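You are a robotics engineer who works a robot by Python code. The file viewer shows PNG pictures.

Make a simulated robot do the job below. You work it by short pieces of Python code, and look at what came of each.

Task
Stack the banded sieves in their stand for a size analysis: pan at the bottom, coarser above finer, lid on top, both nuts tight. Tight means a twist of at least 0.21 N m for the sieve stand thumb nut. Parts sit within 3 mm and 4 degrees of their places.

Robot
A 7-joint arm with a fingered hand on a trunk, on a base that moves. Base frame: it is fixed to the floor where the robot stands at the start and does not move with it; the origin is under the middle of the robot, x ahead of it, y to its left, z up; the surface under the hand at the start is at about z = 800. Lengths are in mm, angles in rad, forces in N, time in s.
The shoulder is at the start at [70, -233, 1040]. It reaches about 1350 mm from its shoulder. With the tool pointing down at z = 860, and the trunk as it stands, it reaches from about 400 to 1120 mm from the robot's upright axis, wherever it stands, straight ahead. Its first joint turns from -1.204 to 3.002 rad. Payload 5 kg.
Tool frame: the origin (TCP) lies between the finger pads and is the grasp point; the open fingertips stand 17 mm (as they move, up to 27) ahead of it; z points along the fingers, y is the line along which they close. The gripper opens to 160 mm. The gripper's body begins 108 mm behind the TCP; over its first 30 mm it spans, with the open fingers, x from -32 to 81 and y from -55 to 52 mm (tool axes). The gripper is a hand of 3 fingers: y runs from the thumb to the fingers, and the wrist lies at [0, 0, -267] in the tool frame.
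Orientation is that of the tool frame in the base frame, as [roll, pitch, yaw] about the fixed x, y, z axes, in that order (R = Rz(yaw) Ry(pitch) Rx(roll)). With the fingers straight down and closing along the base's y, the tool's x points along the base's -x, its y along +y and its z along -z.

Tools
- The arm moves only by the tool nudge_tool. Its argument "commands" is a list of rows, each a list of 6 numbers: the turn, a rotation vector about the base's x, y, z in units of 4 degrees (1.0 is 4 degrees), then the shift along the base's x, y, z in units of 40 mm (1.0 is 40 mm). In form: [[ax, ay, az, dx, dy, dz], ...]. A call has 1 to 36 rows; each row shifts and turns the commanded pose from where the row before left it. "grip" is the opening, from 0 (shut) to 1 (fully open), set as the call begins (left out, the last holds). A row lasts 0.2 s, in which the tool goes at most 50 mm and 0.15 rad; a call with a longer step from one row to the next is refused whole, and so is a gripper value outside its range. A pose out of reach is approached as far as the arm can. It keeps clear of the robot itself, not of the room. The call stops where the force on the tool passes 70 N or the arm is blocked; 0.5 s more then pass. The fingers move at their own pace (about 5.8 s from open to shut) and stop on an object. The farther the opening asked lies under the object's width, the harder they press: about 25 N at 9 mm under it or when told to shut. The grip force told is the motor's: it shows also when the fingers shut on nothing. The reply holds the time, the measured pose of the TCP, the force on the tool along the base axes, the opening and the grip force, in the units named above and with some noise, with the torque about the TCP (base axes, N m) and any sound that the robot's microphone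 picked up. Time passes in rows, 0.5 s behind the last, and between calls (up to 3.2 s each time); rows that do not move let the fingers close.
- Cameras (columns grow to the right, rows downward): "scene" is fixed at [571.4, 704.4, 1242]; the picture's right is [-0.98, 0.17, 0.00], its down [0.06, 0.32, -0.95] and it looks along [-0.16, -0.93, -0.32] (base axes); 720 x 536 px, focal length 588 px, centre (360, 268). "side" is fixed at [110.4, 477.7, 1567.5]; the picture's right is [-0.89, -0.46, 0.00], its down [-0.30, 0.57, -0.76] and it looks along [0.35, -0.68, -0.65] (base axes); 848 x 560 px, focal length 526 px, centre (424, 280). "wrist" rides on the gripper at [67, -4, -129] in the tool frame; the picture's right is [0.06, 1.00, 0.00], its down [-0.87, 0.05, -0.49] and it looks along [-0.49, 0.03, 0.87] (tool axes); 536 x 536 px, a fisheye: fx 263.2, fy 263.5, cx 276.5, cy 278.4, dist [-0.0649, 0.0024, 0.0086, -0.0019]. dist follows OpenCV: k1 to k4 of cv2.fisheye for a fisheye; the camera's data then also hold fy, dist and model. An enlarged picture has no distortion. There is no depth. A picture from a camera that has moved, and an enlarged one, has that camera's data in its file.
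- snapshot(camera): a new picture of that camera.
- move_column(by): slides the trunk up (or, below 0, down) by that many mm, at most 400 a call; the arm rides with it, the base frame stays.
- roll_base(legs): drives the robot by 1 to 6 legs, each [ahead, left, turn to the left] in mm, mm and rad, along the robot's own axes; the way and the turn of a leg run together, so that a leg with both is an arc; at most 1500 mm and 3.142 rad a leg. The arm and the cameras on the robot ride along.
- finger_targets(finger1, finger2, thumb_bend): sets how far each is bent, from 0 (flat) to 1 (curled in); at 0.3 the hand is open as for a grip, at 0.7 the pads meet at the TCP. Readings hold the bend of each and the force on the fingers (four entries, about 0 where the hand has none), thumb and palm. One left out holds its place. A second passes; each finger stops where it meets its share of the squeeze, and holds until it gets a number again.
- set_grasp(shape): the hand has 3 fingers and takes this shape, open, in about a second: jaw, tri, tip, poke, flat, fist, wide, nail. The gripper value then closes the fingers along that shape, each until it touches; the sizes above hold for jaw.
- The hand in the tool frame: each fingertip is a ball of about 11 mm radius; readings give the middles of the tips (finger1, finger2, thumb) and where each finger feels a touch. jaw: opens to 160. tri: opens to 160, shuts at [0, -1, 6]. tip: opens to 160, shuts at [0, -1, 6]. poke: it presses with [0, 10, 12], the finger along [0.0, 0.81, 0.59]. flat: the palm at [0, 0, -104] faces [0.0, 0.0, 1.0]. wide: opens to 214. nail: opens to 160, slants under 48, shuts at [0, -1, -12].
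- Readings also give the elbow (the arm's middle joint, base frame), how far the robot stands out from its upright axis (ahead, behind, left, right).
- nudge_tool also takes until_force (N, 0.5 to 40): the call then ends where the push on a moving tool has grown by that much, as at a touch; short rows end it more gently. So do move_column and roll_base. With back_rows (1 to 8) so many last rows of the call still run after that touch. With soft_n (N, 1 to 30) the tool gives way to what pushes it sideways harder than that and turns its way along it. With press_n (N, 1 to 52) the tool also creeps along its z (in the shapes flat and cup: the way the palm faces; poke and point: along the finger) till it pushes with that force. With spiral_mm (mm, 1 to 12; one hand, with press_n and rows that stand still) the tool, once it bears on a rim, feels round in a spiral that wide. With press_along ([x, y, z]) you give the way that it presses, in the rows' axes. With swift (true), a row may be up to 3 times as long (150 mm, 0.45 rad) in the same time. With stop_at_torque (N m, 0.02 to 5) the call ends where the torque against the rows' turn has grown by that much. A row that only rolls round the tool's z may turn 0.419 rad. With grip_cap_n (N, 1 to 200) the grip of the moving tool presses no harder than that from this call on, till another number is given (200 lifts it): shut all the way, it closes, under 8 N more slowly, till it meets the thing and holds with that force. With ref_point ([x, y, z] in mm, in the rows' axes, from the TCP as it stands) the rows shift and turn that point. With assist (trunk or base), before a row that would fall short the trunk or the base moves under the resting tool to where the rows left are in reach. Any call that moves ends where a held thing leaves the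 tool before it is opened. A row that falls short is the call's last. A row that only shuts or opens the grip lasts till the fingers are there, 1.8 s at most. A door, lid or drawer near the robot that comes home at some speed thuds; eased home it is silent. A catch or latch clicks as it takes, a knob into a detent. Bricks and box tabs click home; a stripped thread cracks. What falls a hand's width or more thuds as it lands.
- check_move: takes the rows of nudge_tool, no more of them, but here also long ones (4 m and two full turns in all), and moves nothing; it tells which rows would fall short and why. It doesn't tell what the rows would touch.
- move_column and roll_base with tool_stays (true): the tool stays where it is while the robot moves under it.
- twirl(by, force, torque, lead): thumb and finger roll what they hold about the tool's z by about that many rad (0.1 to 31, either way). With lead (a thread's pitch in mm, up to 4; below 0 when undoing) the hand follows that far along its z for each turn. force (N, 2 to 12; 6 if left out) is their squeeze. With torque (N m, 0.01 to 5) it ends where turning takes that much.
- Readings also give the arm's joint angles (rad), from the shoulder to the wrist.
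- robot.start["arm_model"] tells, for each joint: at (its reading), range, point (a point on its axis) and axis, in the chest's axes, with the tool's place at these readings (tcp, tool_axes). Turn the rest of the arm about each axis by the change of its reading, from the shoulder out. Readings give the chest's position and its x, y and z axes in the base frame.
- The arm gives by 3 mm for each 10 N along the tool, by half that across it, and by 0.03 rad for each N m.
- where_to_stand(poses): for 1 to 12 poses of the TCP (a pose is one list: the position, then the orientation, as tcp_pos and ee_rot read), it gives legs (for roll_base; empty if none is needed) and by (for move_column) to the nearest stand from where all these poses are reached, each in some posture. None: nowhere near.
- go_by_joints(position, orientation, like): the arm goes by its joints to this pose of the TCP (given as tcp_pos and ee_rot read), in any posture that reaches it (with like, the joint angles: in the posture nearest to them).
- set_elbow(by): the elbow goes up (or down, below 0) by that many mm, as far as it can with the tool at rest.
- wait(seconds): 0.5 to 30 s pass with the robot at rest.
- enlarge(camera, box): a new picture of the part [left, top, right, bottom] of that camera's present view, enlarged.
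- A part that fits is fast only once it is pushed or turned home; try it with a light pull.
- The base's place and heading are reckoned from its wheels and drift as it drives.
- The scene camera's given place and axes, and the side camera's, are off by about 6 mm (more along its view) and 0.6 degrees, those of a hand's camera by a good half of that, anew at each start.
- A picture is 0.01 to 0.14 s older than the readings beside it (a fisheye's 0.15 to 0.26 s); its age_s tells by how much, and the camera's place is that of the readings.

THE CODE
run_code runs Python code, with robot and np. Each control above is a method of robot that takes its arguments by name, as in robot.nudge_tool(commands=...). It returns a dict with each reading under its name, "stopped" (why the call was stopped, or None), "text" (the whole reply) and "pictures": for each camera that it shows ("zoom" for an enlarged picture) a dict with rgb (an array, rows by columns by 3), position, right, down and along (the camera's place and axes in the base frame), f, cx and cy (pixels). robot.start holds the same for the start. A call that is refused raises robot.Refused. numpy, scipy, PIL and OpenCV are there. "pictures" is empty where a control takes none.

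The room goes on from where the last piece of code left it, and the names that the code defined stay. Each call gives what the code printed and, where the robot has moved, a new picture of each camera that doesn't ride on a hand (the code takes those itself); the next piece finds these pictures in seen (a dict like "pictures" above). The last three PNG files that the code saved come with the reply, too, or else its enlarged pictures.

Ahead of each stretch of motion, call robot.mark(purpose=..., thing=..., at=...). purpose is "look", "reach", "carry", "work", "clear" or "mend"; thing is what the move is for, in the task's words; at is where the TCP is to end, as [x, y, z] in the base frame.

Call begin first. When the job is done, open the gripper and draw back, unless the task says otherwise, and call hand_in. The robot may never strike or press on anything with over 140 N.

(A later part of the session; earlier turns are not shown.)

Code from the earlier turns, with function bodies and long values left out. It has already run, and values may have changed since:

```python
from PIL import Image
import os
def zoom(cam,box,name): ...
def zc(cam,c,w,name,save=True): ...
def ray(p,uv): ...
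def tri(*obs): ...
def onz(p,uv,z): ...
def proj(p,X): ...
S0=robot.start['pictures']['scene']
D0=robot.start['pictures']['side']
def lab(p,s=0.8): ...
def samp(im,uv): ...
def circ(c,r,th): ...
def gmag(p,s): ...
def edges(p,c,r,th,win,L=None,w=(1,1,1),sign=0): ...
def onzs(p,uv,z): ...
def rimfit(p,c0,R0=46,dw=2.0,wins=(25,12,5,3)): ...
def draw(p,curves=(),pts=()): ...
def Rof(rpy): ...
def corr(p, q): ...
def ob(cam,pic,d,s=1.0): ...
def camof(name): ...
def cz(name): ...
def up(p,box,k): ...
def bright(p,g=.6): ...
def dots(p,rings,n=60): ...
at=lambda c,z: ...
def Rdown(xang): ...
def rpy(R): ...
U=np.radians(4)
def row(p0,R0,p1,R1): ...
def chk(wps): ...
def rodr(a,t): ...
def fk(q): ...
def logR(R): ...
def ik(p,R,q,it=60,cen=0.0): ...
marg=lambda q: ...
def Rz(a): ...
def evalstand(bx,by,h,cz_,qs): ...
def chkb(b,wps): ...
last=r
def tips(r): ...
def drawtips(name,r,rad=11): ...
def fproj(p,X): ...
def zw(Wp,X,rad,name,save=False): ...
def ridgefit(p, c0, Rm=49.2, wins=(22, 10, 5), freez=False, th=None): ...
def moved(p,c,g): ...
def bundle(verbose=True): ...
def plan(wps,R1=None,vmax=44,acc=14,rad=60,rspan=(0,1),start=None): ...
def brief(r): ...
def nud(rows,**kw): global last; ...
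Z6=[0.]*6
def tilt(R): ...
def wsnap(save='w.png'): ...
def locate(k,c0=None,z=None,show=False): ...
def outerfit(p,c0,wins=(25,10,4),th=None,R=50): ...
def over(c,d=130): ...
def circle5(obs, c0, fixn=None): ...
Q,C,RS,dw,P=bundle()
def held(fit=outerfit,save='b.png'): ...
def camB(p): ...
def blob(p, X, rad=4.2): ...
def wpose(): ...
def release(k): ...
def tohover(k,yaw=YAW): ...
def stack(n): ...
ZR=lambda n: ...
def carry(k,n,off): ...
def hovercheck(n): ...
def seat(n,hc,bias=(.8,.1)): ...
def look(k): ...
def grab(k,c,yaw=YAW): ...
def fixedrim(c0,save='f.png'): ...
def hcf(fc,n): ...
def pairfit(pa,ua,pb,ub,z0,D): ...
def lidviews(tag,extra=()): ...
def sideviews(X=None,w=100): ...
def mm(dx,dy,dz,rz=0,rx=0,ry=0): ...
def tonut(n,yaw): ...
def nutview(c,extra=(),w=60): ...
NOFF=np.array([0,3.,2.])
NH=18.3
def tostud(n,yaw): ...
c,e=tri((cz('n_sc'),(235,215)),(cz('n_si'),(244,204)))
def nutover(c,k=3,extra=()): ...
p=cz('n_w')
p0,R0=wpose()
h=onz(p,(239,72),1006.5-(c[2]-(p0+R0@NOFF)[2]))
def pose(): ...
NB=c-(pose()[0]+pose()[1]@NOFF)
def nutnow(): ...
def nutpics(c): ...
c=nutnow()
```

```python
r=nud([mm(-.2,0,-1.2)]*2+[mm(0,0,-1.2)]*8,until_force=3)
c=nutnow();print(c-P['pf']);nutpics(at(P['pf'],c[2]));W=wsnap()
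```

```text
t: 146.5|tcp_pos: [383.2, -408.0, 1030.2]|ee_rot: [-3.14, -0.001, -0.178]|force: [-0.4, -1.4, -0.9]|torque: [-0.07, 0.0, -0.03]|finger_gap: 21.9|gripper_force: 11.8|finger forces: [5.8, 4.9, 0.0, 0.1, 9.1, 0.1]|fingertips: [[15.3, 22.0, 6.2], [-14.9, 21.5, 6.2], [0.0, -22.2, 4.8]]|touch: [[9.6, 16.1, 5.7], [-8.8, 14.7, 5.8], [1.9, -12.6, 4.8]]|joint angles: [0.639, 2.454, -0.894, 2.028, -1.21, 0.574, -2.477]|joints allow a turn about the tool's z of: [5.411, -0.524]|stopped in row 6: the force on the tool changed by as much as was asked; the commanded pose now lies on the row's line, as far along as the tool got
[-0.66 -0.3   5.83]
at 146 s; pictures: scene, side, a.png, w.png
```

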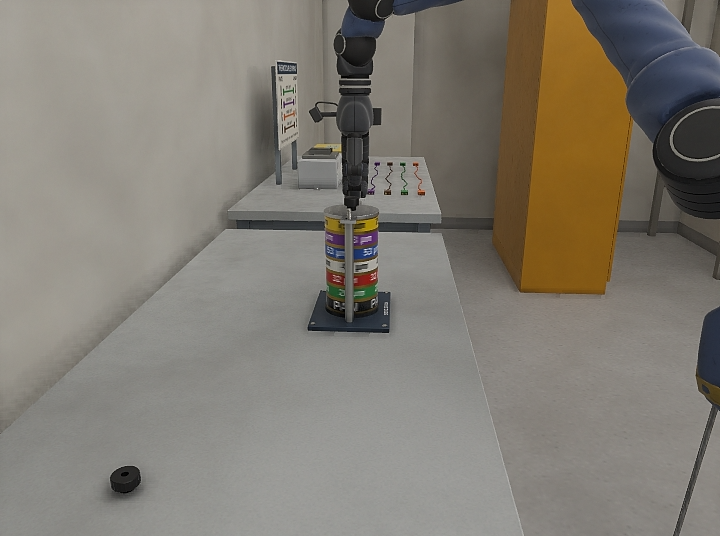

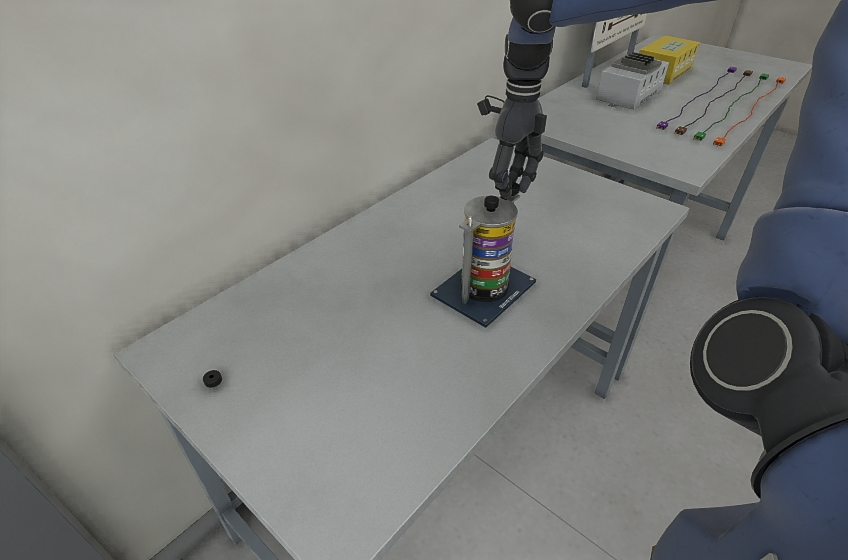

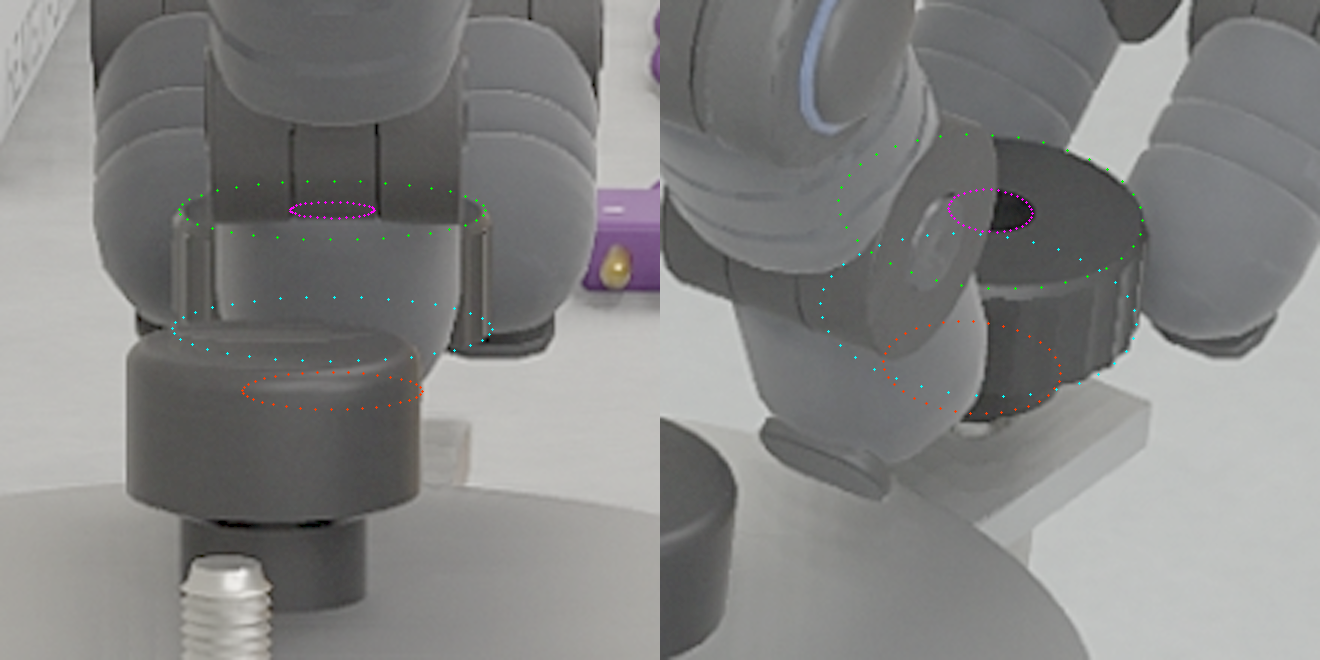

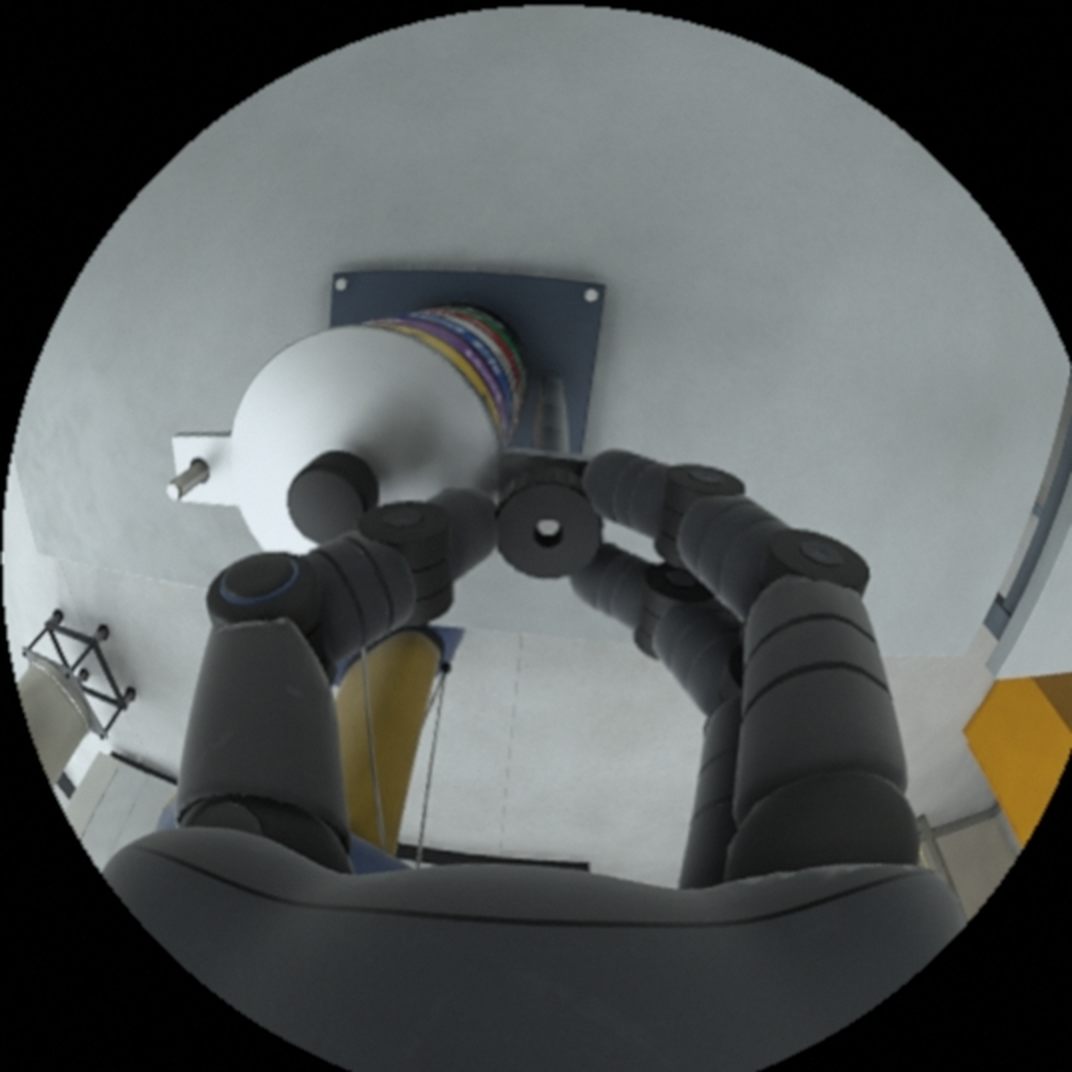

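```python
def turnrows(a,dz=0,vmax=.36,acc=.13):
    for n in range(1,60):
        k=np.arange(n);v=np.minimum(vmax,acc*np.minimum(k+1,n-k))
        if v.sum()>=abs(a):break
    v=v/v.sum();return [[0,0,-a*x/U,0,0,dz*x/40] for x in v]
def turn(a,dz=0,vmax=.36,**kw):
    p0,R0=pose();ref=list(R0@[0,2.8,0])
    return nud(turnrows(a,dz,vmax),ref_point=ref,**kw)
robot.mark(purpose='work',thing='thumb nut',at=list(at(P['pf'],1025)))
try:
    r=turn(5.2,vmax=.3,press_n=2,stop_at_torque=.15)
    c=nutnow();print(c-P['pf']);nutpics(at(P['pf'],c[2]));W=wsnap()
except robot.Refused as e: print('refused',e)
```

```text
t: 151.3|tcp_pos: [380.3, -409.3, 1028.4]|ee_rot: [3.14, 0.004, 0.902]|force: [-1.4, -2.1, 3.0]|torque: [-0.04, -0.05, 0.02]|finger_gap: 22.5|gripper_force: 14.4|finger forces: [7.5, 6.6, 0.0, 0.1, 12.8, 0.0]|fingertips: [[15.3, 22.0, 6.2], [-14.9, 21.5, 6.2], [-1.0, -22.8, 4.2]]|touch: [[9.8, 16.3, 5.6], [-8.8, 15.0, 6.4], [0.8, -12.6, 4.3]]|joint angles: [0.84, 2.325, -0.848, 2.007, -1.485, 0.48, 2.681]|joints allow a turn about the tool's z of: [0.175, -5.76]
[-0.68 -0.52  4.04]
at 151 s; pictures: scene, side, a.png, w.png
```

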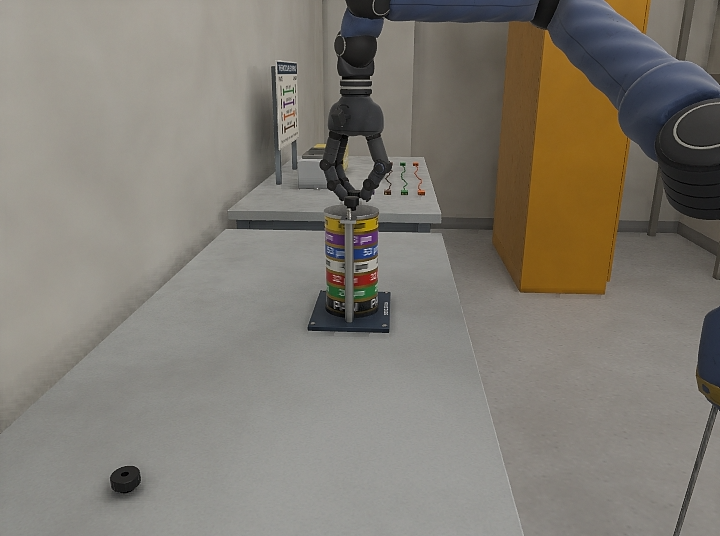

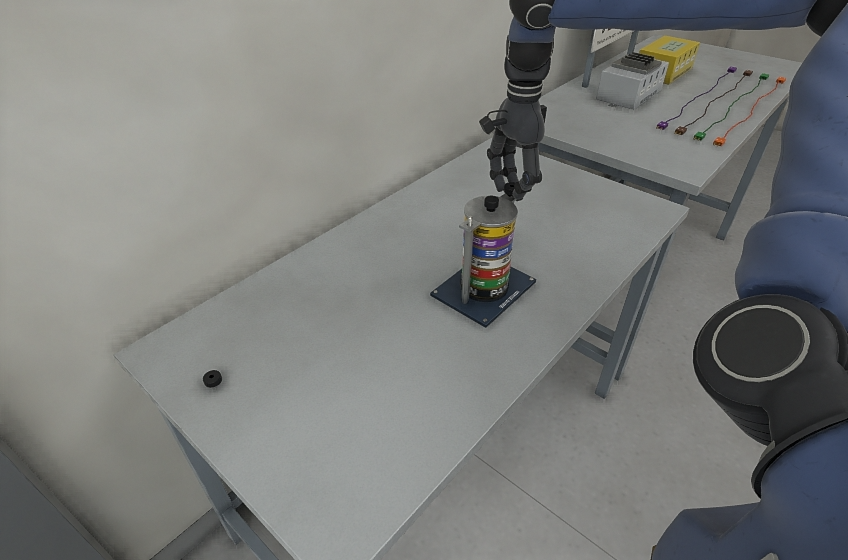

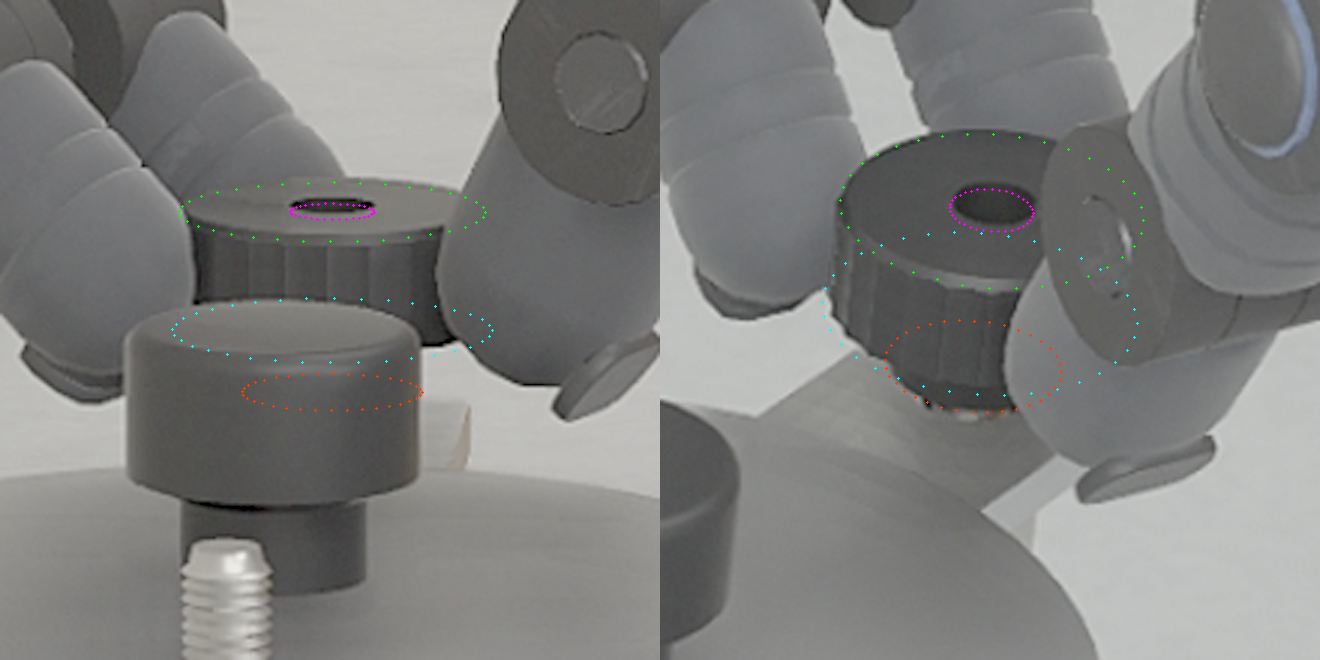

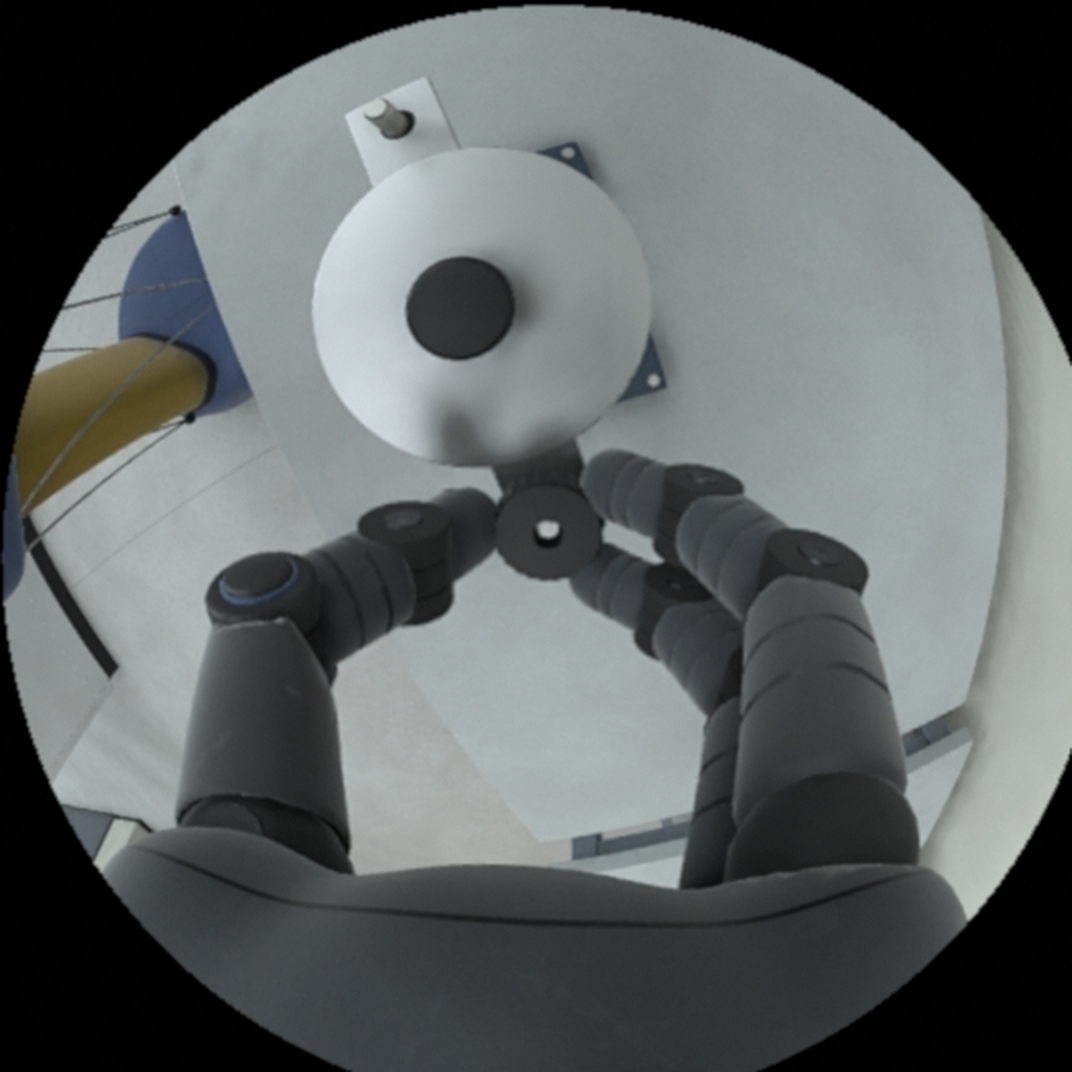

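```python
def nutz(n,z0):
    # height of the nut's top from its dark bore in the side and scene views
    out=[]
    for cam,P0,i,w in(('scene',S0,0,110),('side',D0,1,130)):
        nm='a_'+cam[:2];zc(cam,proj(corr(P0,Q[i]),at(P[n],z0)),w,nm,False);p=cz(nm);L=lab(p,.6)[...,0]
        zs=np.arange(z0-2.5,z0+2.5,.05);v=P[n]-p['position'];a=np.arctan2(v[1],v[0]);th=a+np.linspace(-.8,.8,25);t2=a+np.pi+np.linspace(-1.5,1.5,25)
        sc=[np.clip(samp(L,proj(p,circ(at(P[n],z+.35),15.3,th)))-samp(L,proj(p,circ(at(P[n],z-.35),15.3,th))),-6,6).mean() for z in zs];out.append(round(zs[np.argmax(sc)],2))
    return out
def wind(n,a,ztop,lift=.6):
    p0,R0=pose();ref=R0@[0,2.8,0];d=np.r_[AX0[n]-(p0+ref)[:2],ztop+lift-p0[2]+.3*max(last['force'][2],0)]
    d[:2]*=.5
    rows=np.array(turnrows(-a,0,.4,.16));rows[:2,3:]+=d/80
    return nud([Z6]+rows.tolist(),grip=.205,ref_point=list(ref))
def stroke(a,tq=.15,vmax=.3,cap=14,press=1.5):
    p0,R0=pose();ref=list(R0@[0,2.8,0])
    return nud([Z6]+turnrows(a,0,vmax),ref_point=ref,grip=.04,grip_cap_n=cap,press_n=press,stop_at_torque=tq)
AX0={'pf':P['pf'][:2]-NB[:2]+[-.55,-.3]}
print(nutz('pf',1029))
wind('pf',5.3,1029.1);W=wsnap();print(nutz('pf',1029),nutnow()-P['pf']);nutover(at(P['pf'],1029.1));os.replace('a.png','b.png')
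r=stroke(5.3);z=nutz('pf',1028);print(z,nutnow()-P['pf']);nutover(at(P['pf'],z[1]))
```

```text
[np.float64(1029.55), np.float64(1029.35)]
t: 156.5|tcp_pos: [383.6, -408.9, 1028.7]|ee_rot: [-3.136, -0.001, -0.08]|force: [0.3, 0.6, 0.2]|torque: [-0.01, -0.02, -0.01]|finger_gap: 31.6|gripper_force: 0.1|finger forces: [0.0, 0.0, 0.0, 0.0, 0.1, 0.1]|fingertips: [[15.1, 26.0, 5.8], [-14.5, 26.3, 6.5], [0.4, -27.3, 5.5]]|joint angles: [0.611, 2.47, -0.906, 2.028, -1.166, 0.586, -2.567]|joints allow a turn about the tool's z of: [5.585, -0.349]
[np.float64(1028.7), np.float64(1029.35)] [ 0.03 -1.23  4.32]
t: 162.0|tcp_pos: [381.4, -410.4, 1027.0]|ee_rot: [3.141, 0.0, 0.902]|force: [-0.5, 4.1, 0.9]|torque: [0.02, 0.01, 0.01]|finger_gap: 23.2|gripper_force: 13.8|finger forces: [7.3, 4.8, 0.0, 0.1, 14.3, 0.0]|fingertips: [[15.0, 21.5, 6.1], [-14.9, 21.0, 6.9], [0.3, -22.2, 3.9]]|touch: [[10.8, 13.5, 5.7], [-9.2, 14.8, 5.3], [0.8, -13.4, 3.8]]|joint angles: [0.846, 2.321, -0.853, 2.007, -1.484, 0.476, 2.683]|joints allow a turn about the tool's z of: [0.175, -5.76]
[np.float64(1028.45), np.float64(1028.2)] [ 0.42 -1.61  2.63]
at 162 s; pictures: scene, side, w.png, b.png, a.png
```

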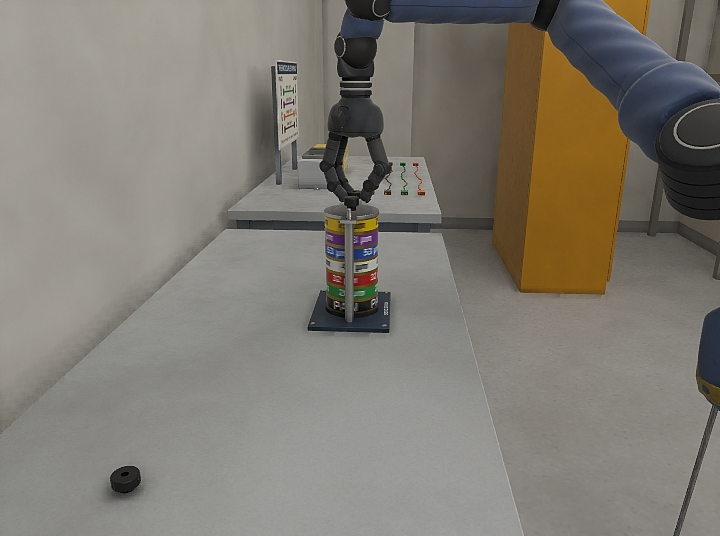

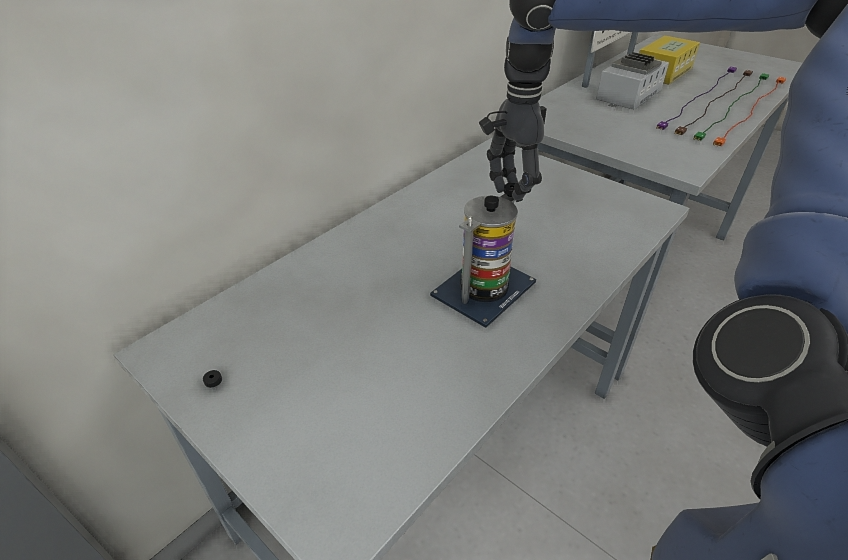

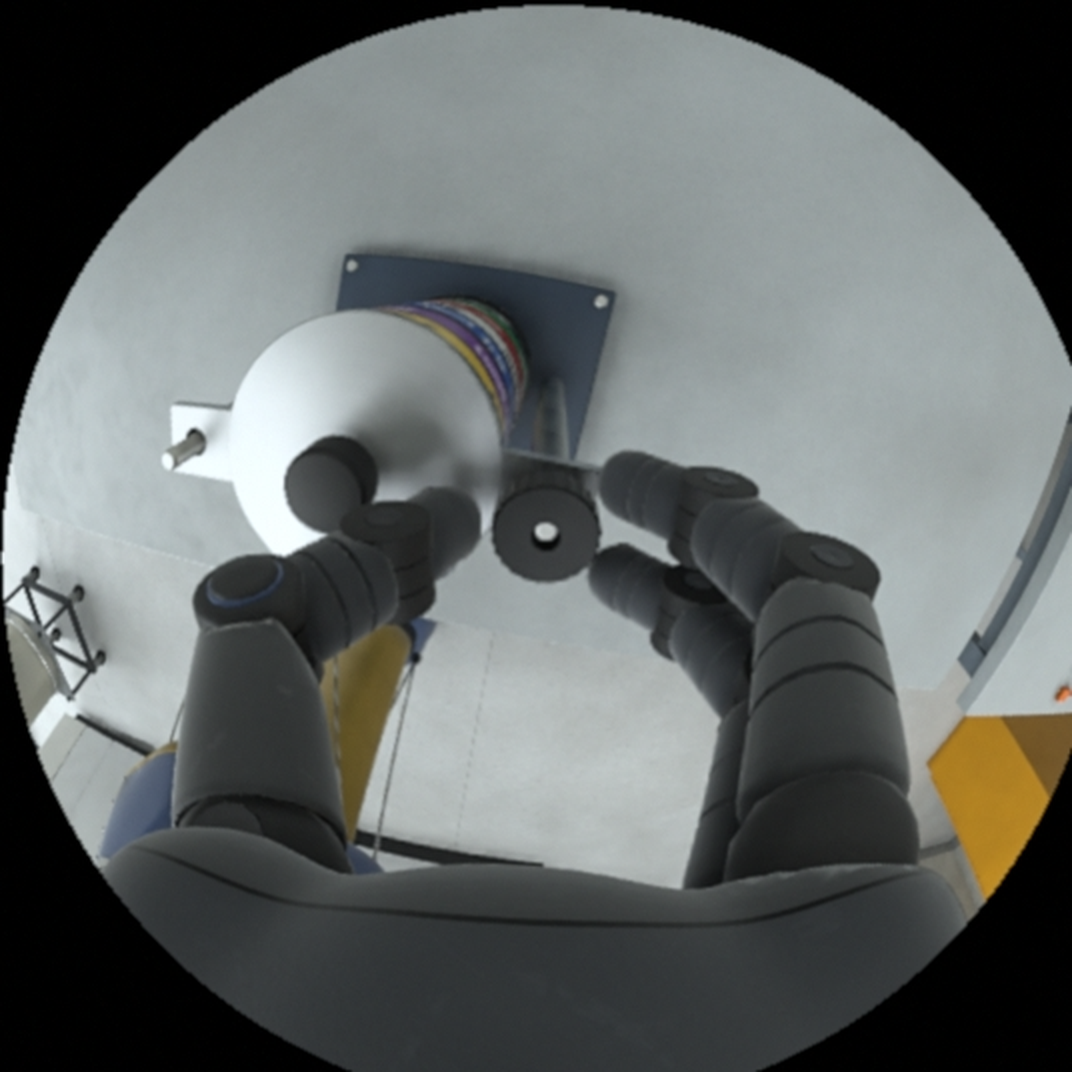

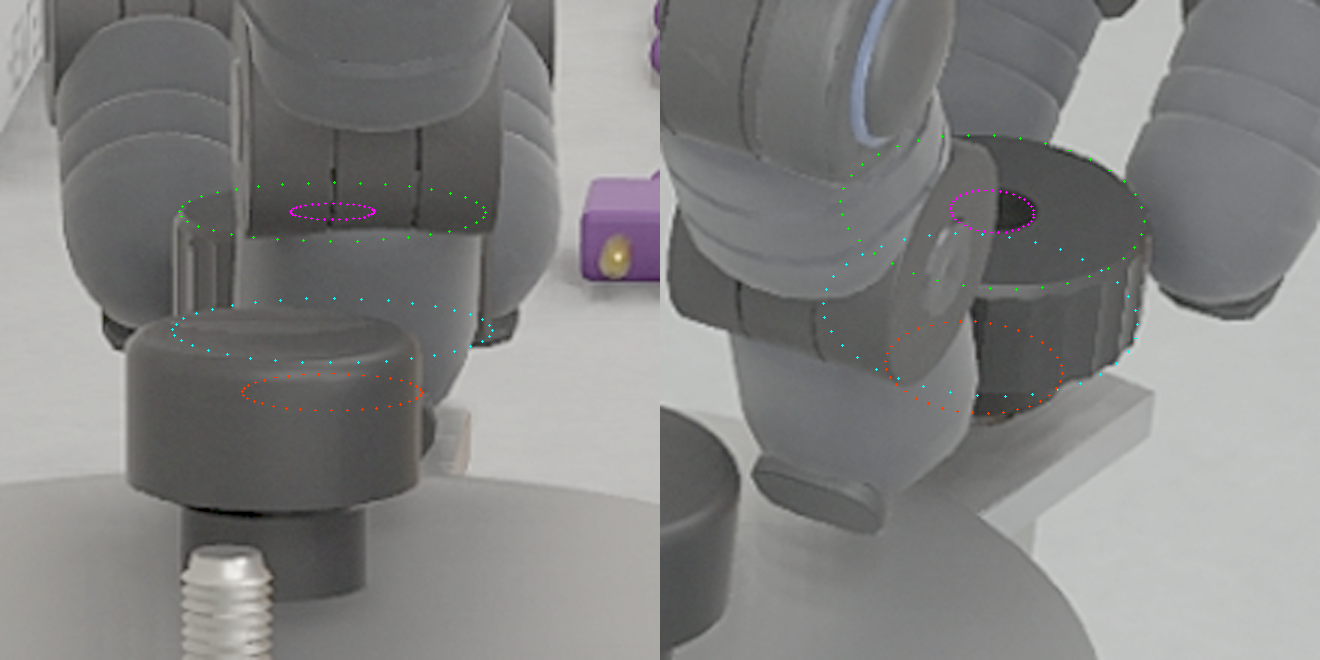

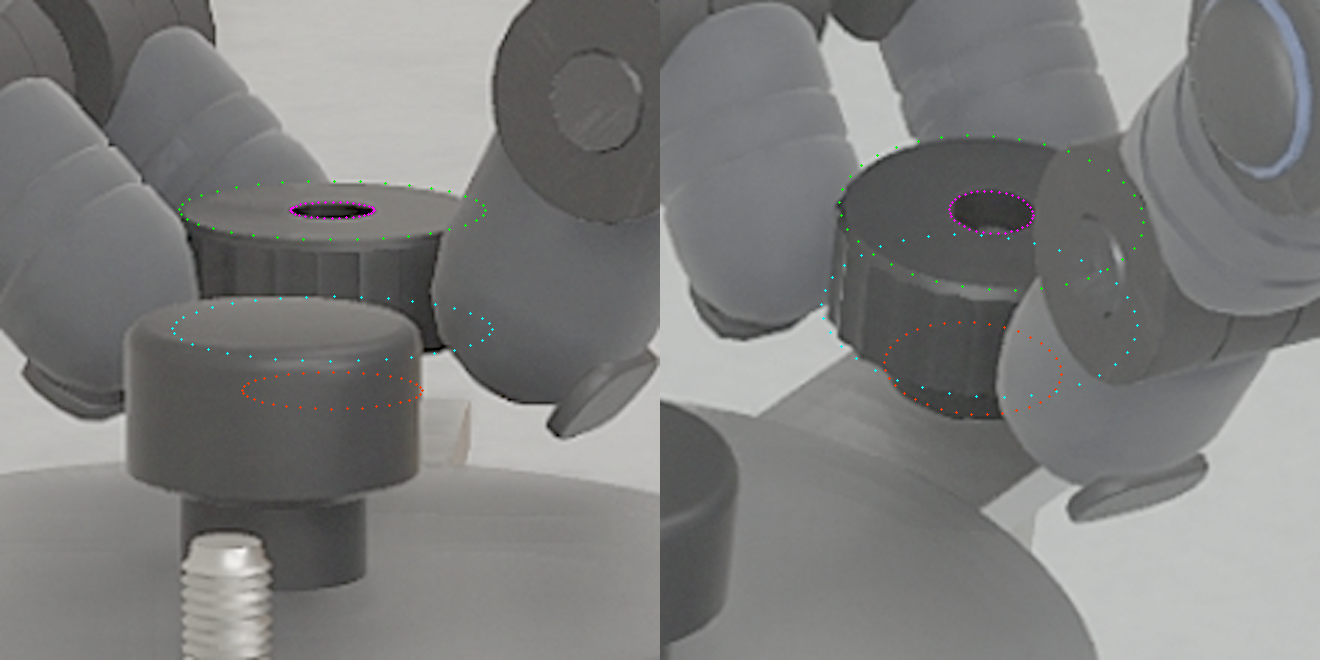

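```python
def wind(n,a,ztop,lift=1.5,g=.2):
    p0,R0=pose();ref=R0@[0,2.8,0];d=np.r_[AX0[n]-(p0+ref)[:2],ztop+lift-p0[2]+.3*max(last['force'][2],0)]
    d[:2]*=.8
    rows=np.array(turnrows(-a,0,.4,.16));rows[:2,3:]+=d/80
    return nud([Z6]+rows.tolist(),grip=g,ref_point=list(ref))
zt=1028.25
for i in range(2):
    r=wind('pf',5.3,zt)
    if r['stopped']:break
    r=stroke(5.3);z=nutz('pf',zt-1);zt=z[1];print(z,nutnow()-P['pf'])
    if r['stopped']:break
nutover(at(P['pf'],zt))
```

```text
t: 166.5|tcp_pos: [382.2, -409.1, 1026.9]|ee_rot: [-3.136, 0.002, -0.074]|force: [0.2, 0.1, -0.2]|torque: [-0.03, 0.02, -0.01]|finger_gap: 31.1|gripper_force: 0.0|finger forces: [0.0, 0.0, 0.2, 0.1, 0.0, 0.0]|fingertips: [[14.6, 26.1, 7.1], [-14.6, 26.2, 5.8], [0.0, -28.5, 5.5]]|joint angles: [0.616, 2.466, -0.906, 2.03, -1.173, 0.585, -2.573]|joints allow a turn about the tool's z of: [5.585, -0.349]
t: 173.2|tcp_pos: [381.7, -410.0, 1025.7]|ee_rot: [-3.141, 0.0, 0.901]|force: [2.4, -2.3, 3.9]|torque: [-0.07, -0.05, 0.01]|finger_gap: 22.5|gripper_force: 13.3|finger forces: [8.5, 6.6, 0.0, 0.0, 11.2, 0.1]|fingertips: [[14.3, 22.0, 5.6], [-15.8, 21.6, 5.5], [0.0, -21.6, 4.2]]|touch: [[10.9, 14.9, 6.2], [-9.6, 15.9, 6.2], [0.8, -12.0, 4.0]]|joint angles: [0.85, 2.321, -0.855, 2.011, -1.485, 0.475, 2.686]|joints allow a turn about the tool's z of: [0.175, -5.76]
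[np.float64(1027.55), np.float64(1027.0)] [ 0.72 -1.21  1.33]
Traceback (most recent call last):
  File "code59", line 9, in <module>
    r=wind('pf',5.3,zt)
  File "code59", line 6, in wind
    return nud([Z6]+rows.tolist(),grip=g,ref_point=list(ref))
  File "code19", line 27, in nud
    last=robot.nudge_tool(commands=rows,**kw);brief(last);return last
Refused: row 2 steps farther than a row can; nothing moved
at 173 s; pictures: scene, side, 512_zoom.png, 513_zoom.png
```

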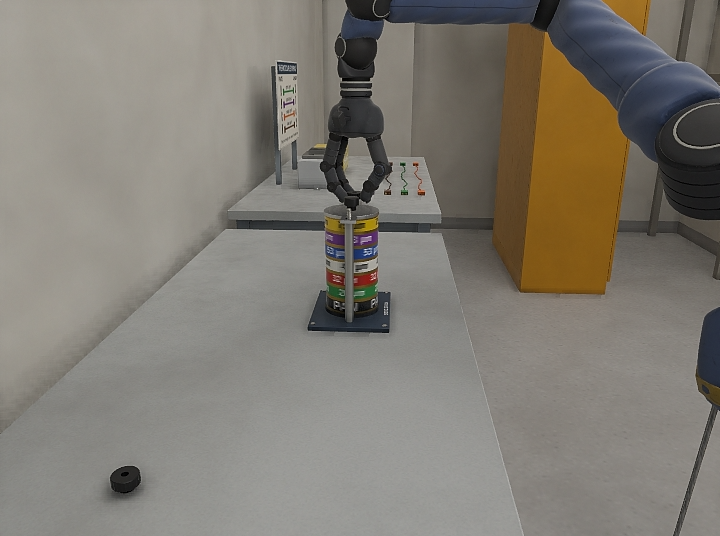

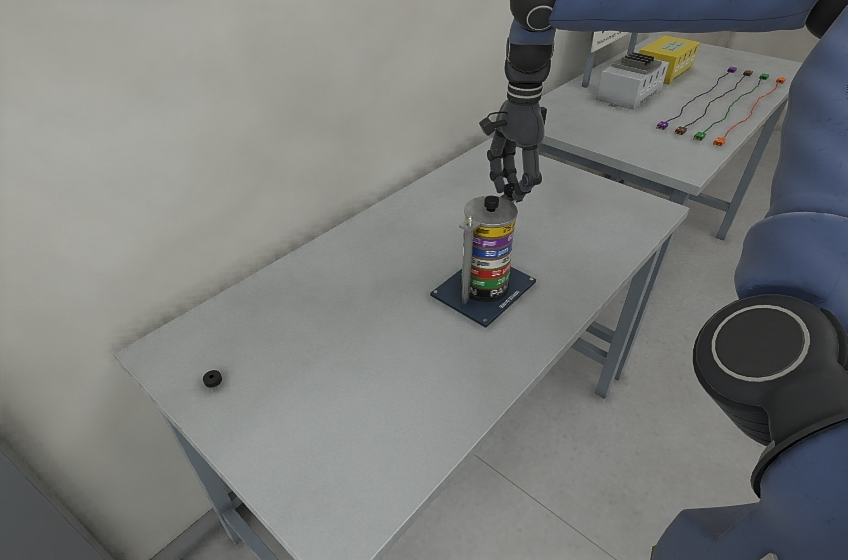

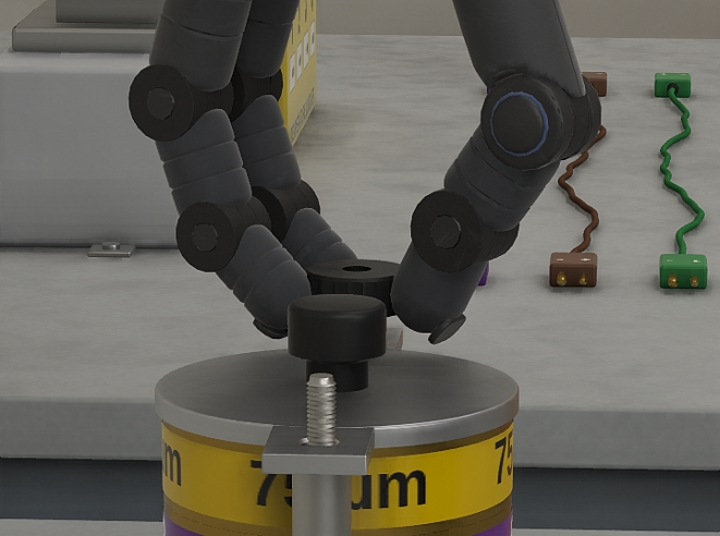

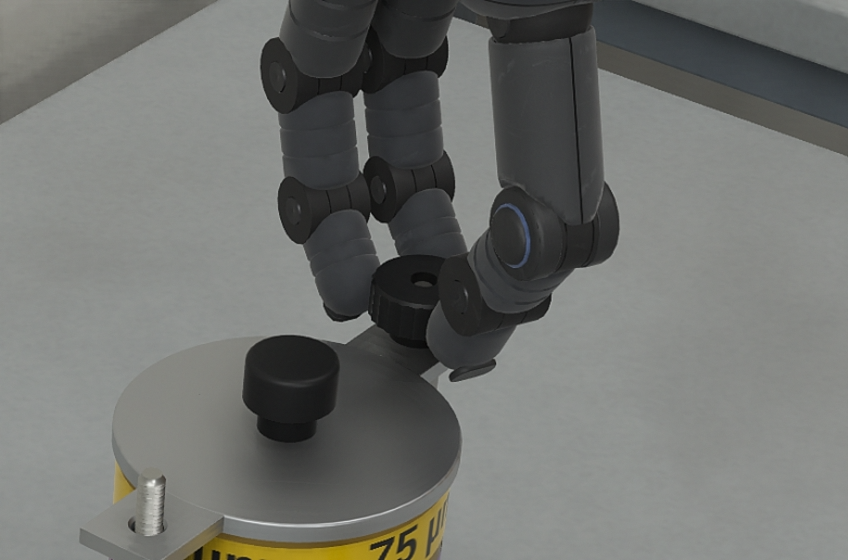

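```python
def wind(n,a,ztop,lift=1.5,g=.2):
    p0,R0=pose();ref=R0@[0,2.8,0];d=np.r_[AX0[n]-(p0+ref)[:2],ztop+lift-p0[2]+.3*last['force'][2]]
    d[:2]*=.6
    rows=[[0,0,.12/U]+list(d/40)]+turnrows(-(a-.12),0,.4,.22);print('shift',d)
    return nud([Z6]+rows,grip=g,ref_point=list(ref))
def stroke(a,tq=.15,vmax=.3,cap=14):
    p0,R0=pose();ref=list(R0@[0,2.8,0])
    return nud([Z6]+turnrows(a,-1.25*a/2/np.pi,vmax),ref_point=ref,grip=.04,grip_cap_n=cap,stop_at_torque=tq)
zt=1027.1
r=wind('pf',5.3,zt,2.0);print(nutnow()-P['pf']);nutpics(at(P['pf'],zt));W=wsnap()
```

```text
shift [-0.67  0.47  4.57]
t: 177.8|tcp_pos: [383.6, -406.7, 1030.3]|ee_rot: [3.141, 0.001, -0.077]|force: [0.1, 0.5, -0.2]|torque: [-0.06, 0.0, -0.03]|finger_gap: 32.4|gripper_force: 0.0|finger forces: [0.0, 0.0, 0.0, 0.0, 0.0, 0.0]|fingertips: [[15.5, 26.9, 6.6], [-15.1, 26.9, 5.7], [0.3, -27.9, 5.2]]|joint angles: [0.534, 2.524, -0.932, 2.042, -1.049, 0.614, -2.539]|joints allow a turn about the tool's z of: [5.585, -0.349]
[0.04 0.96 5.93]
at 178 s; pictures: scene, side, a.png, w.png
```

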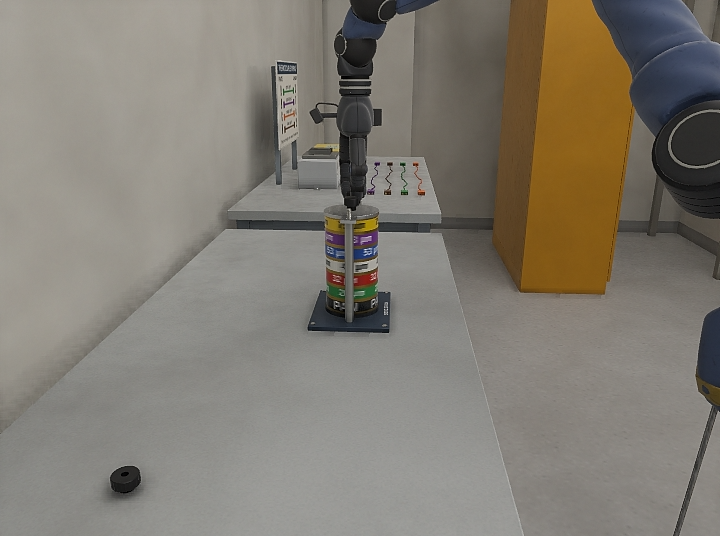

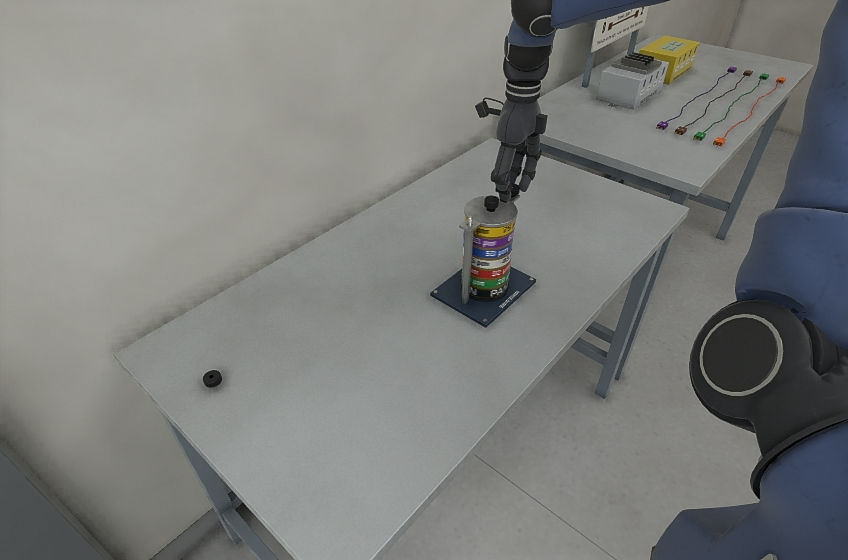

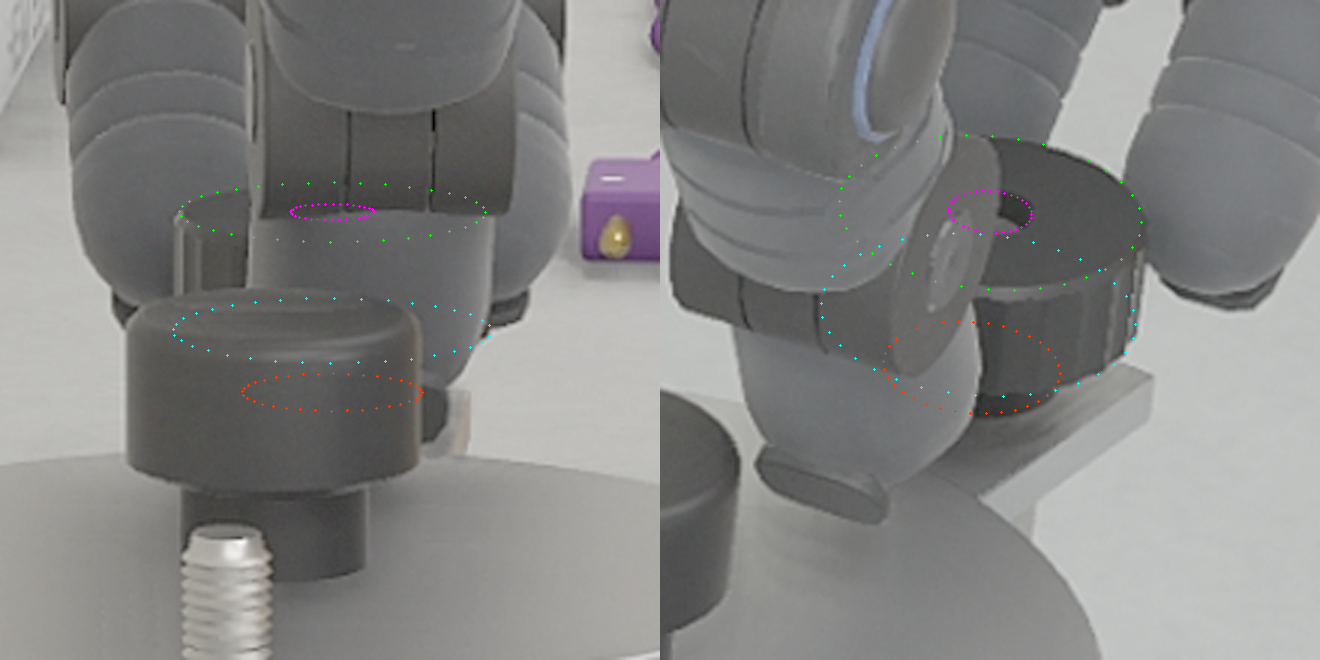

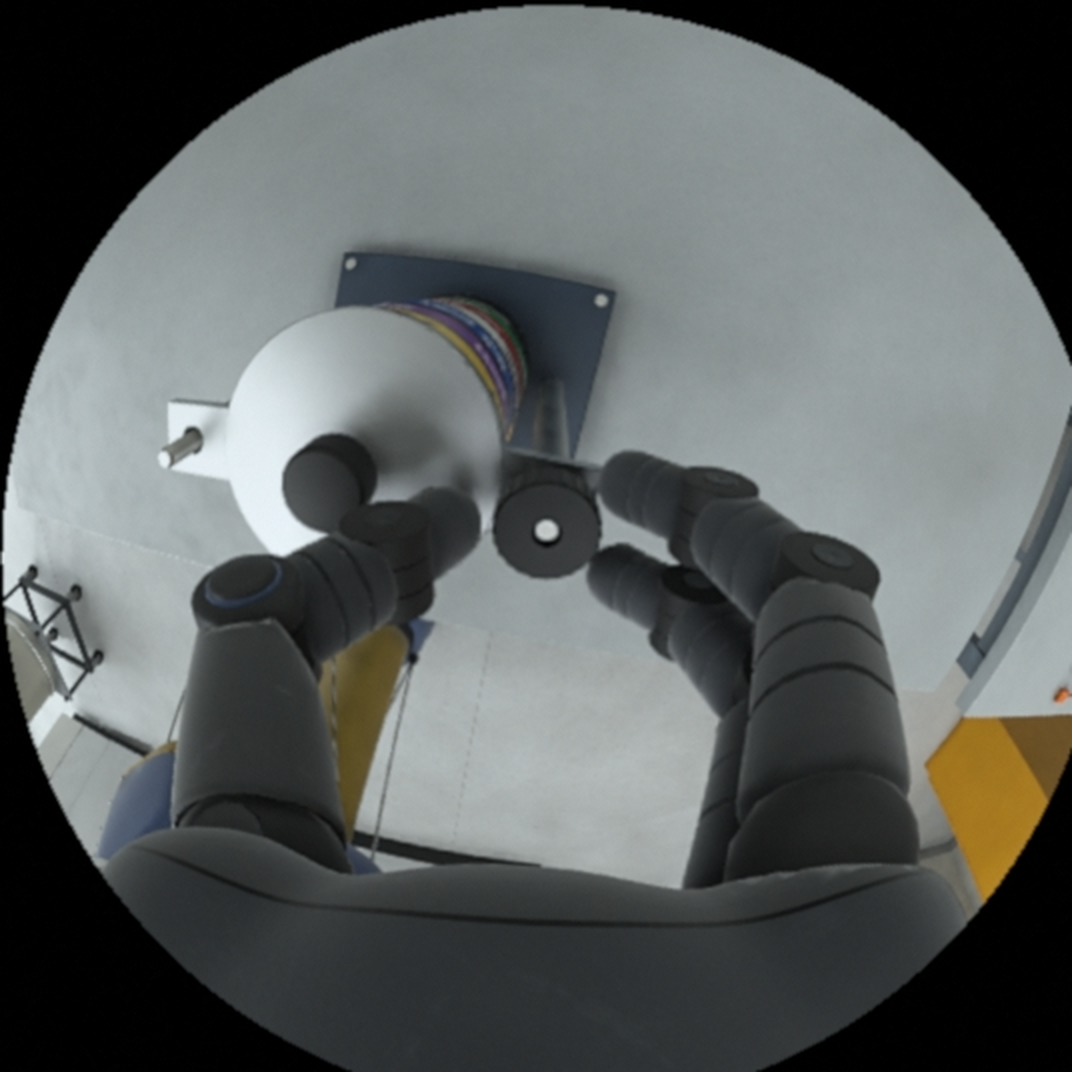

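```python
r=stroke(5.2);z=nutz('pf',zt-1);zt=z[1];print(z,nutnow()-P['pf']);nutover(at(P['pf'],zt))
```

```text
t: 182.6|tcp_pos: [380.2, -409.4, 1027.9]|ee_rot: [3.14, -0.002, 0.997]|force: [2.3, -3.4, -0.2]|torque: [-0.02, -0.07, 0.02]|finger_gap: 23.5|gripper_force: 13.8|finger forces: [8.3, 6.8, 0.0, 0.0, 10.2, 0.1]|fingertips: [[14.9, 21.5, 7.3], [-14.2, 22.4, 5.7], [0.1, -22.4, 4.6]]|touch: [[11.8, 15.6, 6.7], [-9.5, 15.1, 6.2], [-0.8, -12.1, 3.7]]|joint angles: [0.712, 2.414, -0.883, 2.026, -1.299, 0.539, 2.613]|joints allow a turn about the tool's z of: [0.349, -5.585]
[np.float64(1026.35), np.float64(1026.0)] [-0.61 -0.38  3.54]
at 183 s; pictures: scene, side, a.png
```

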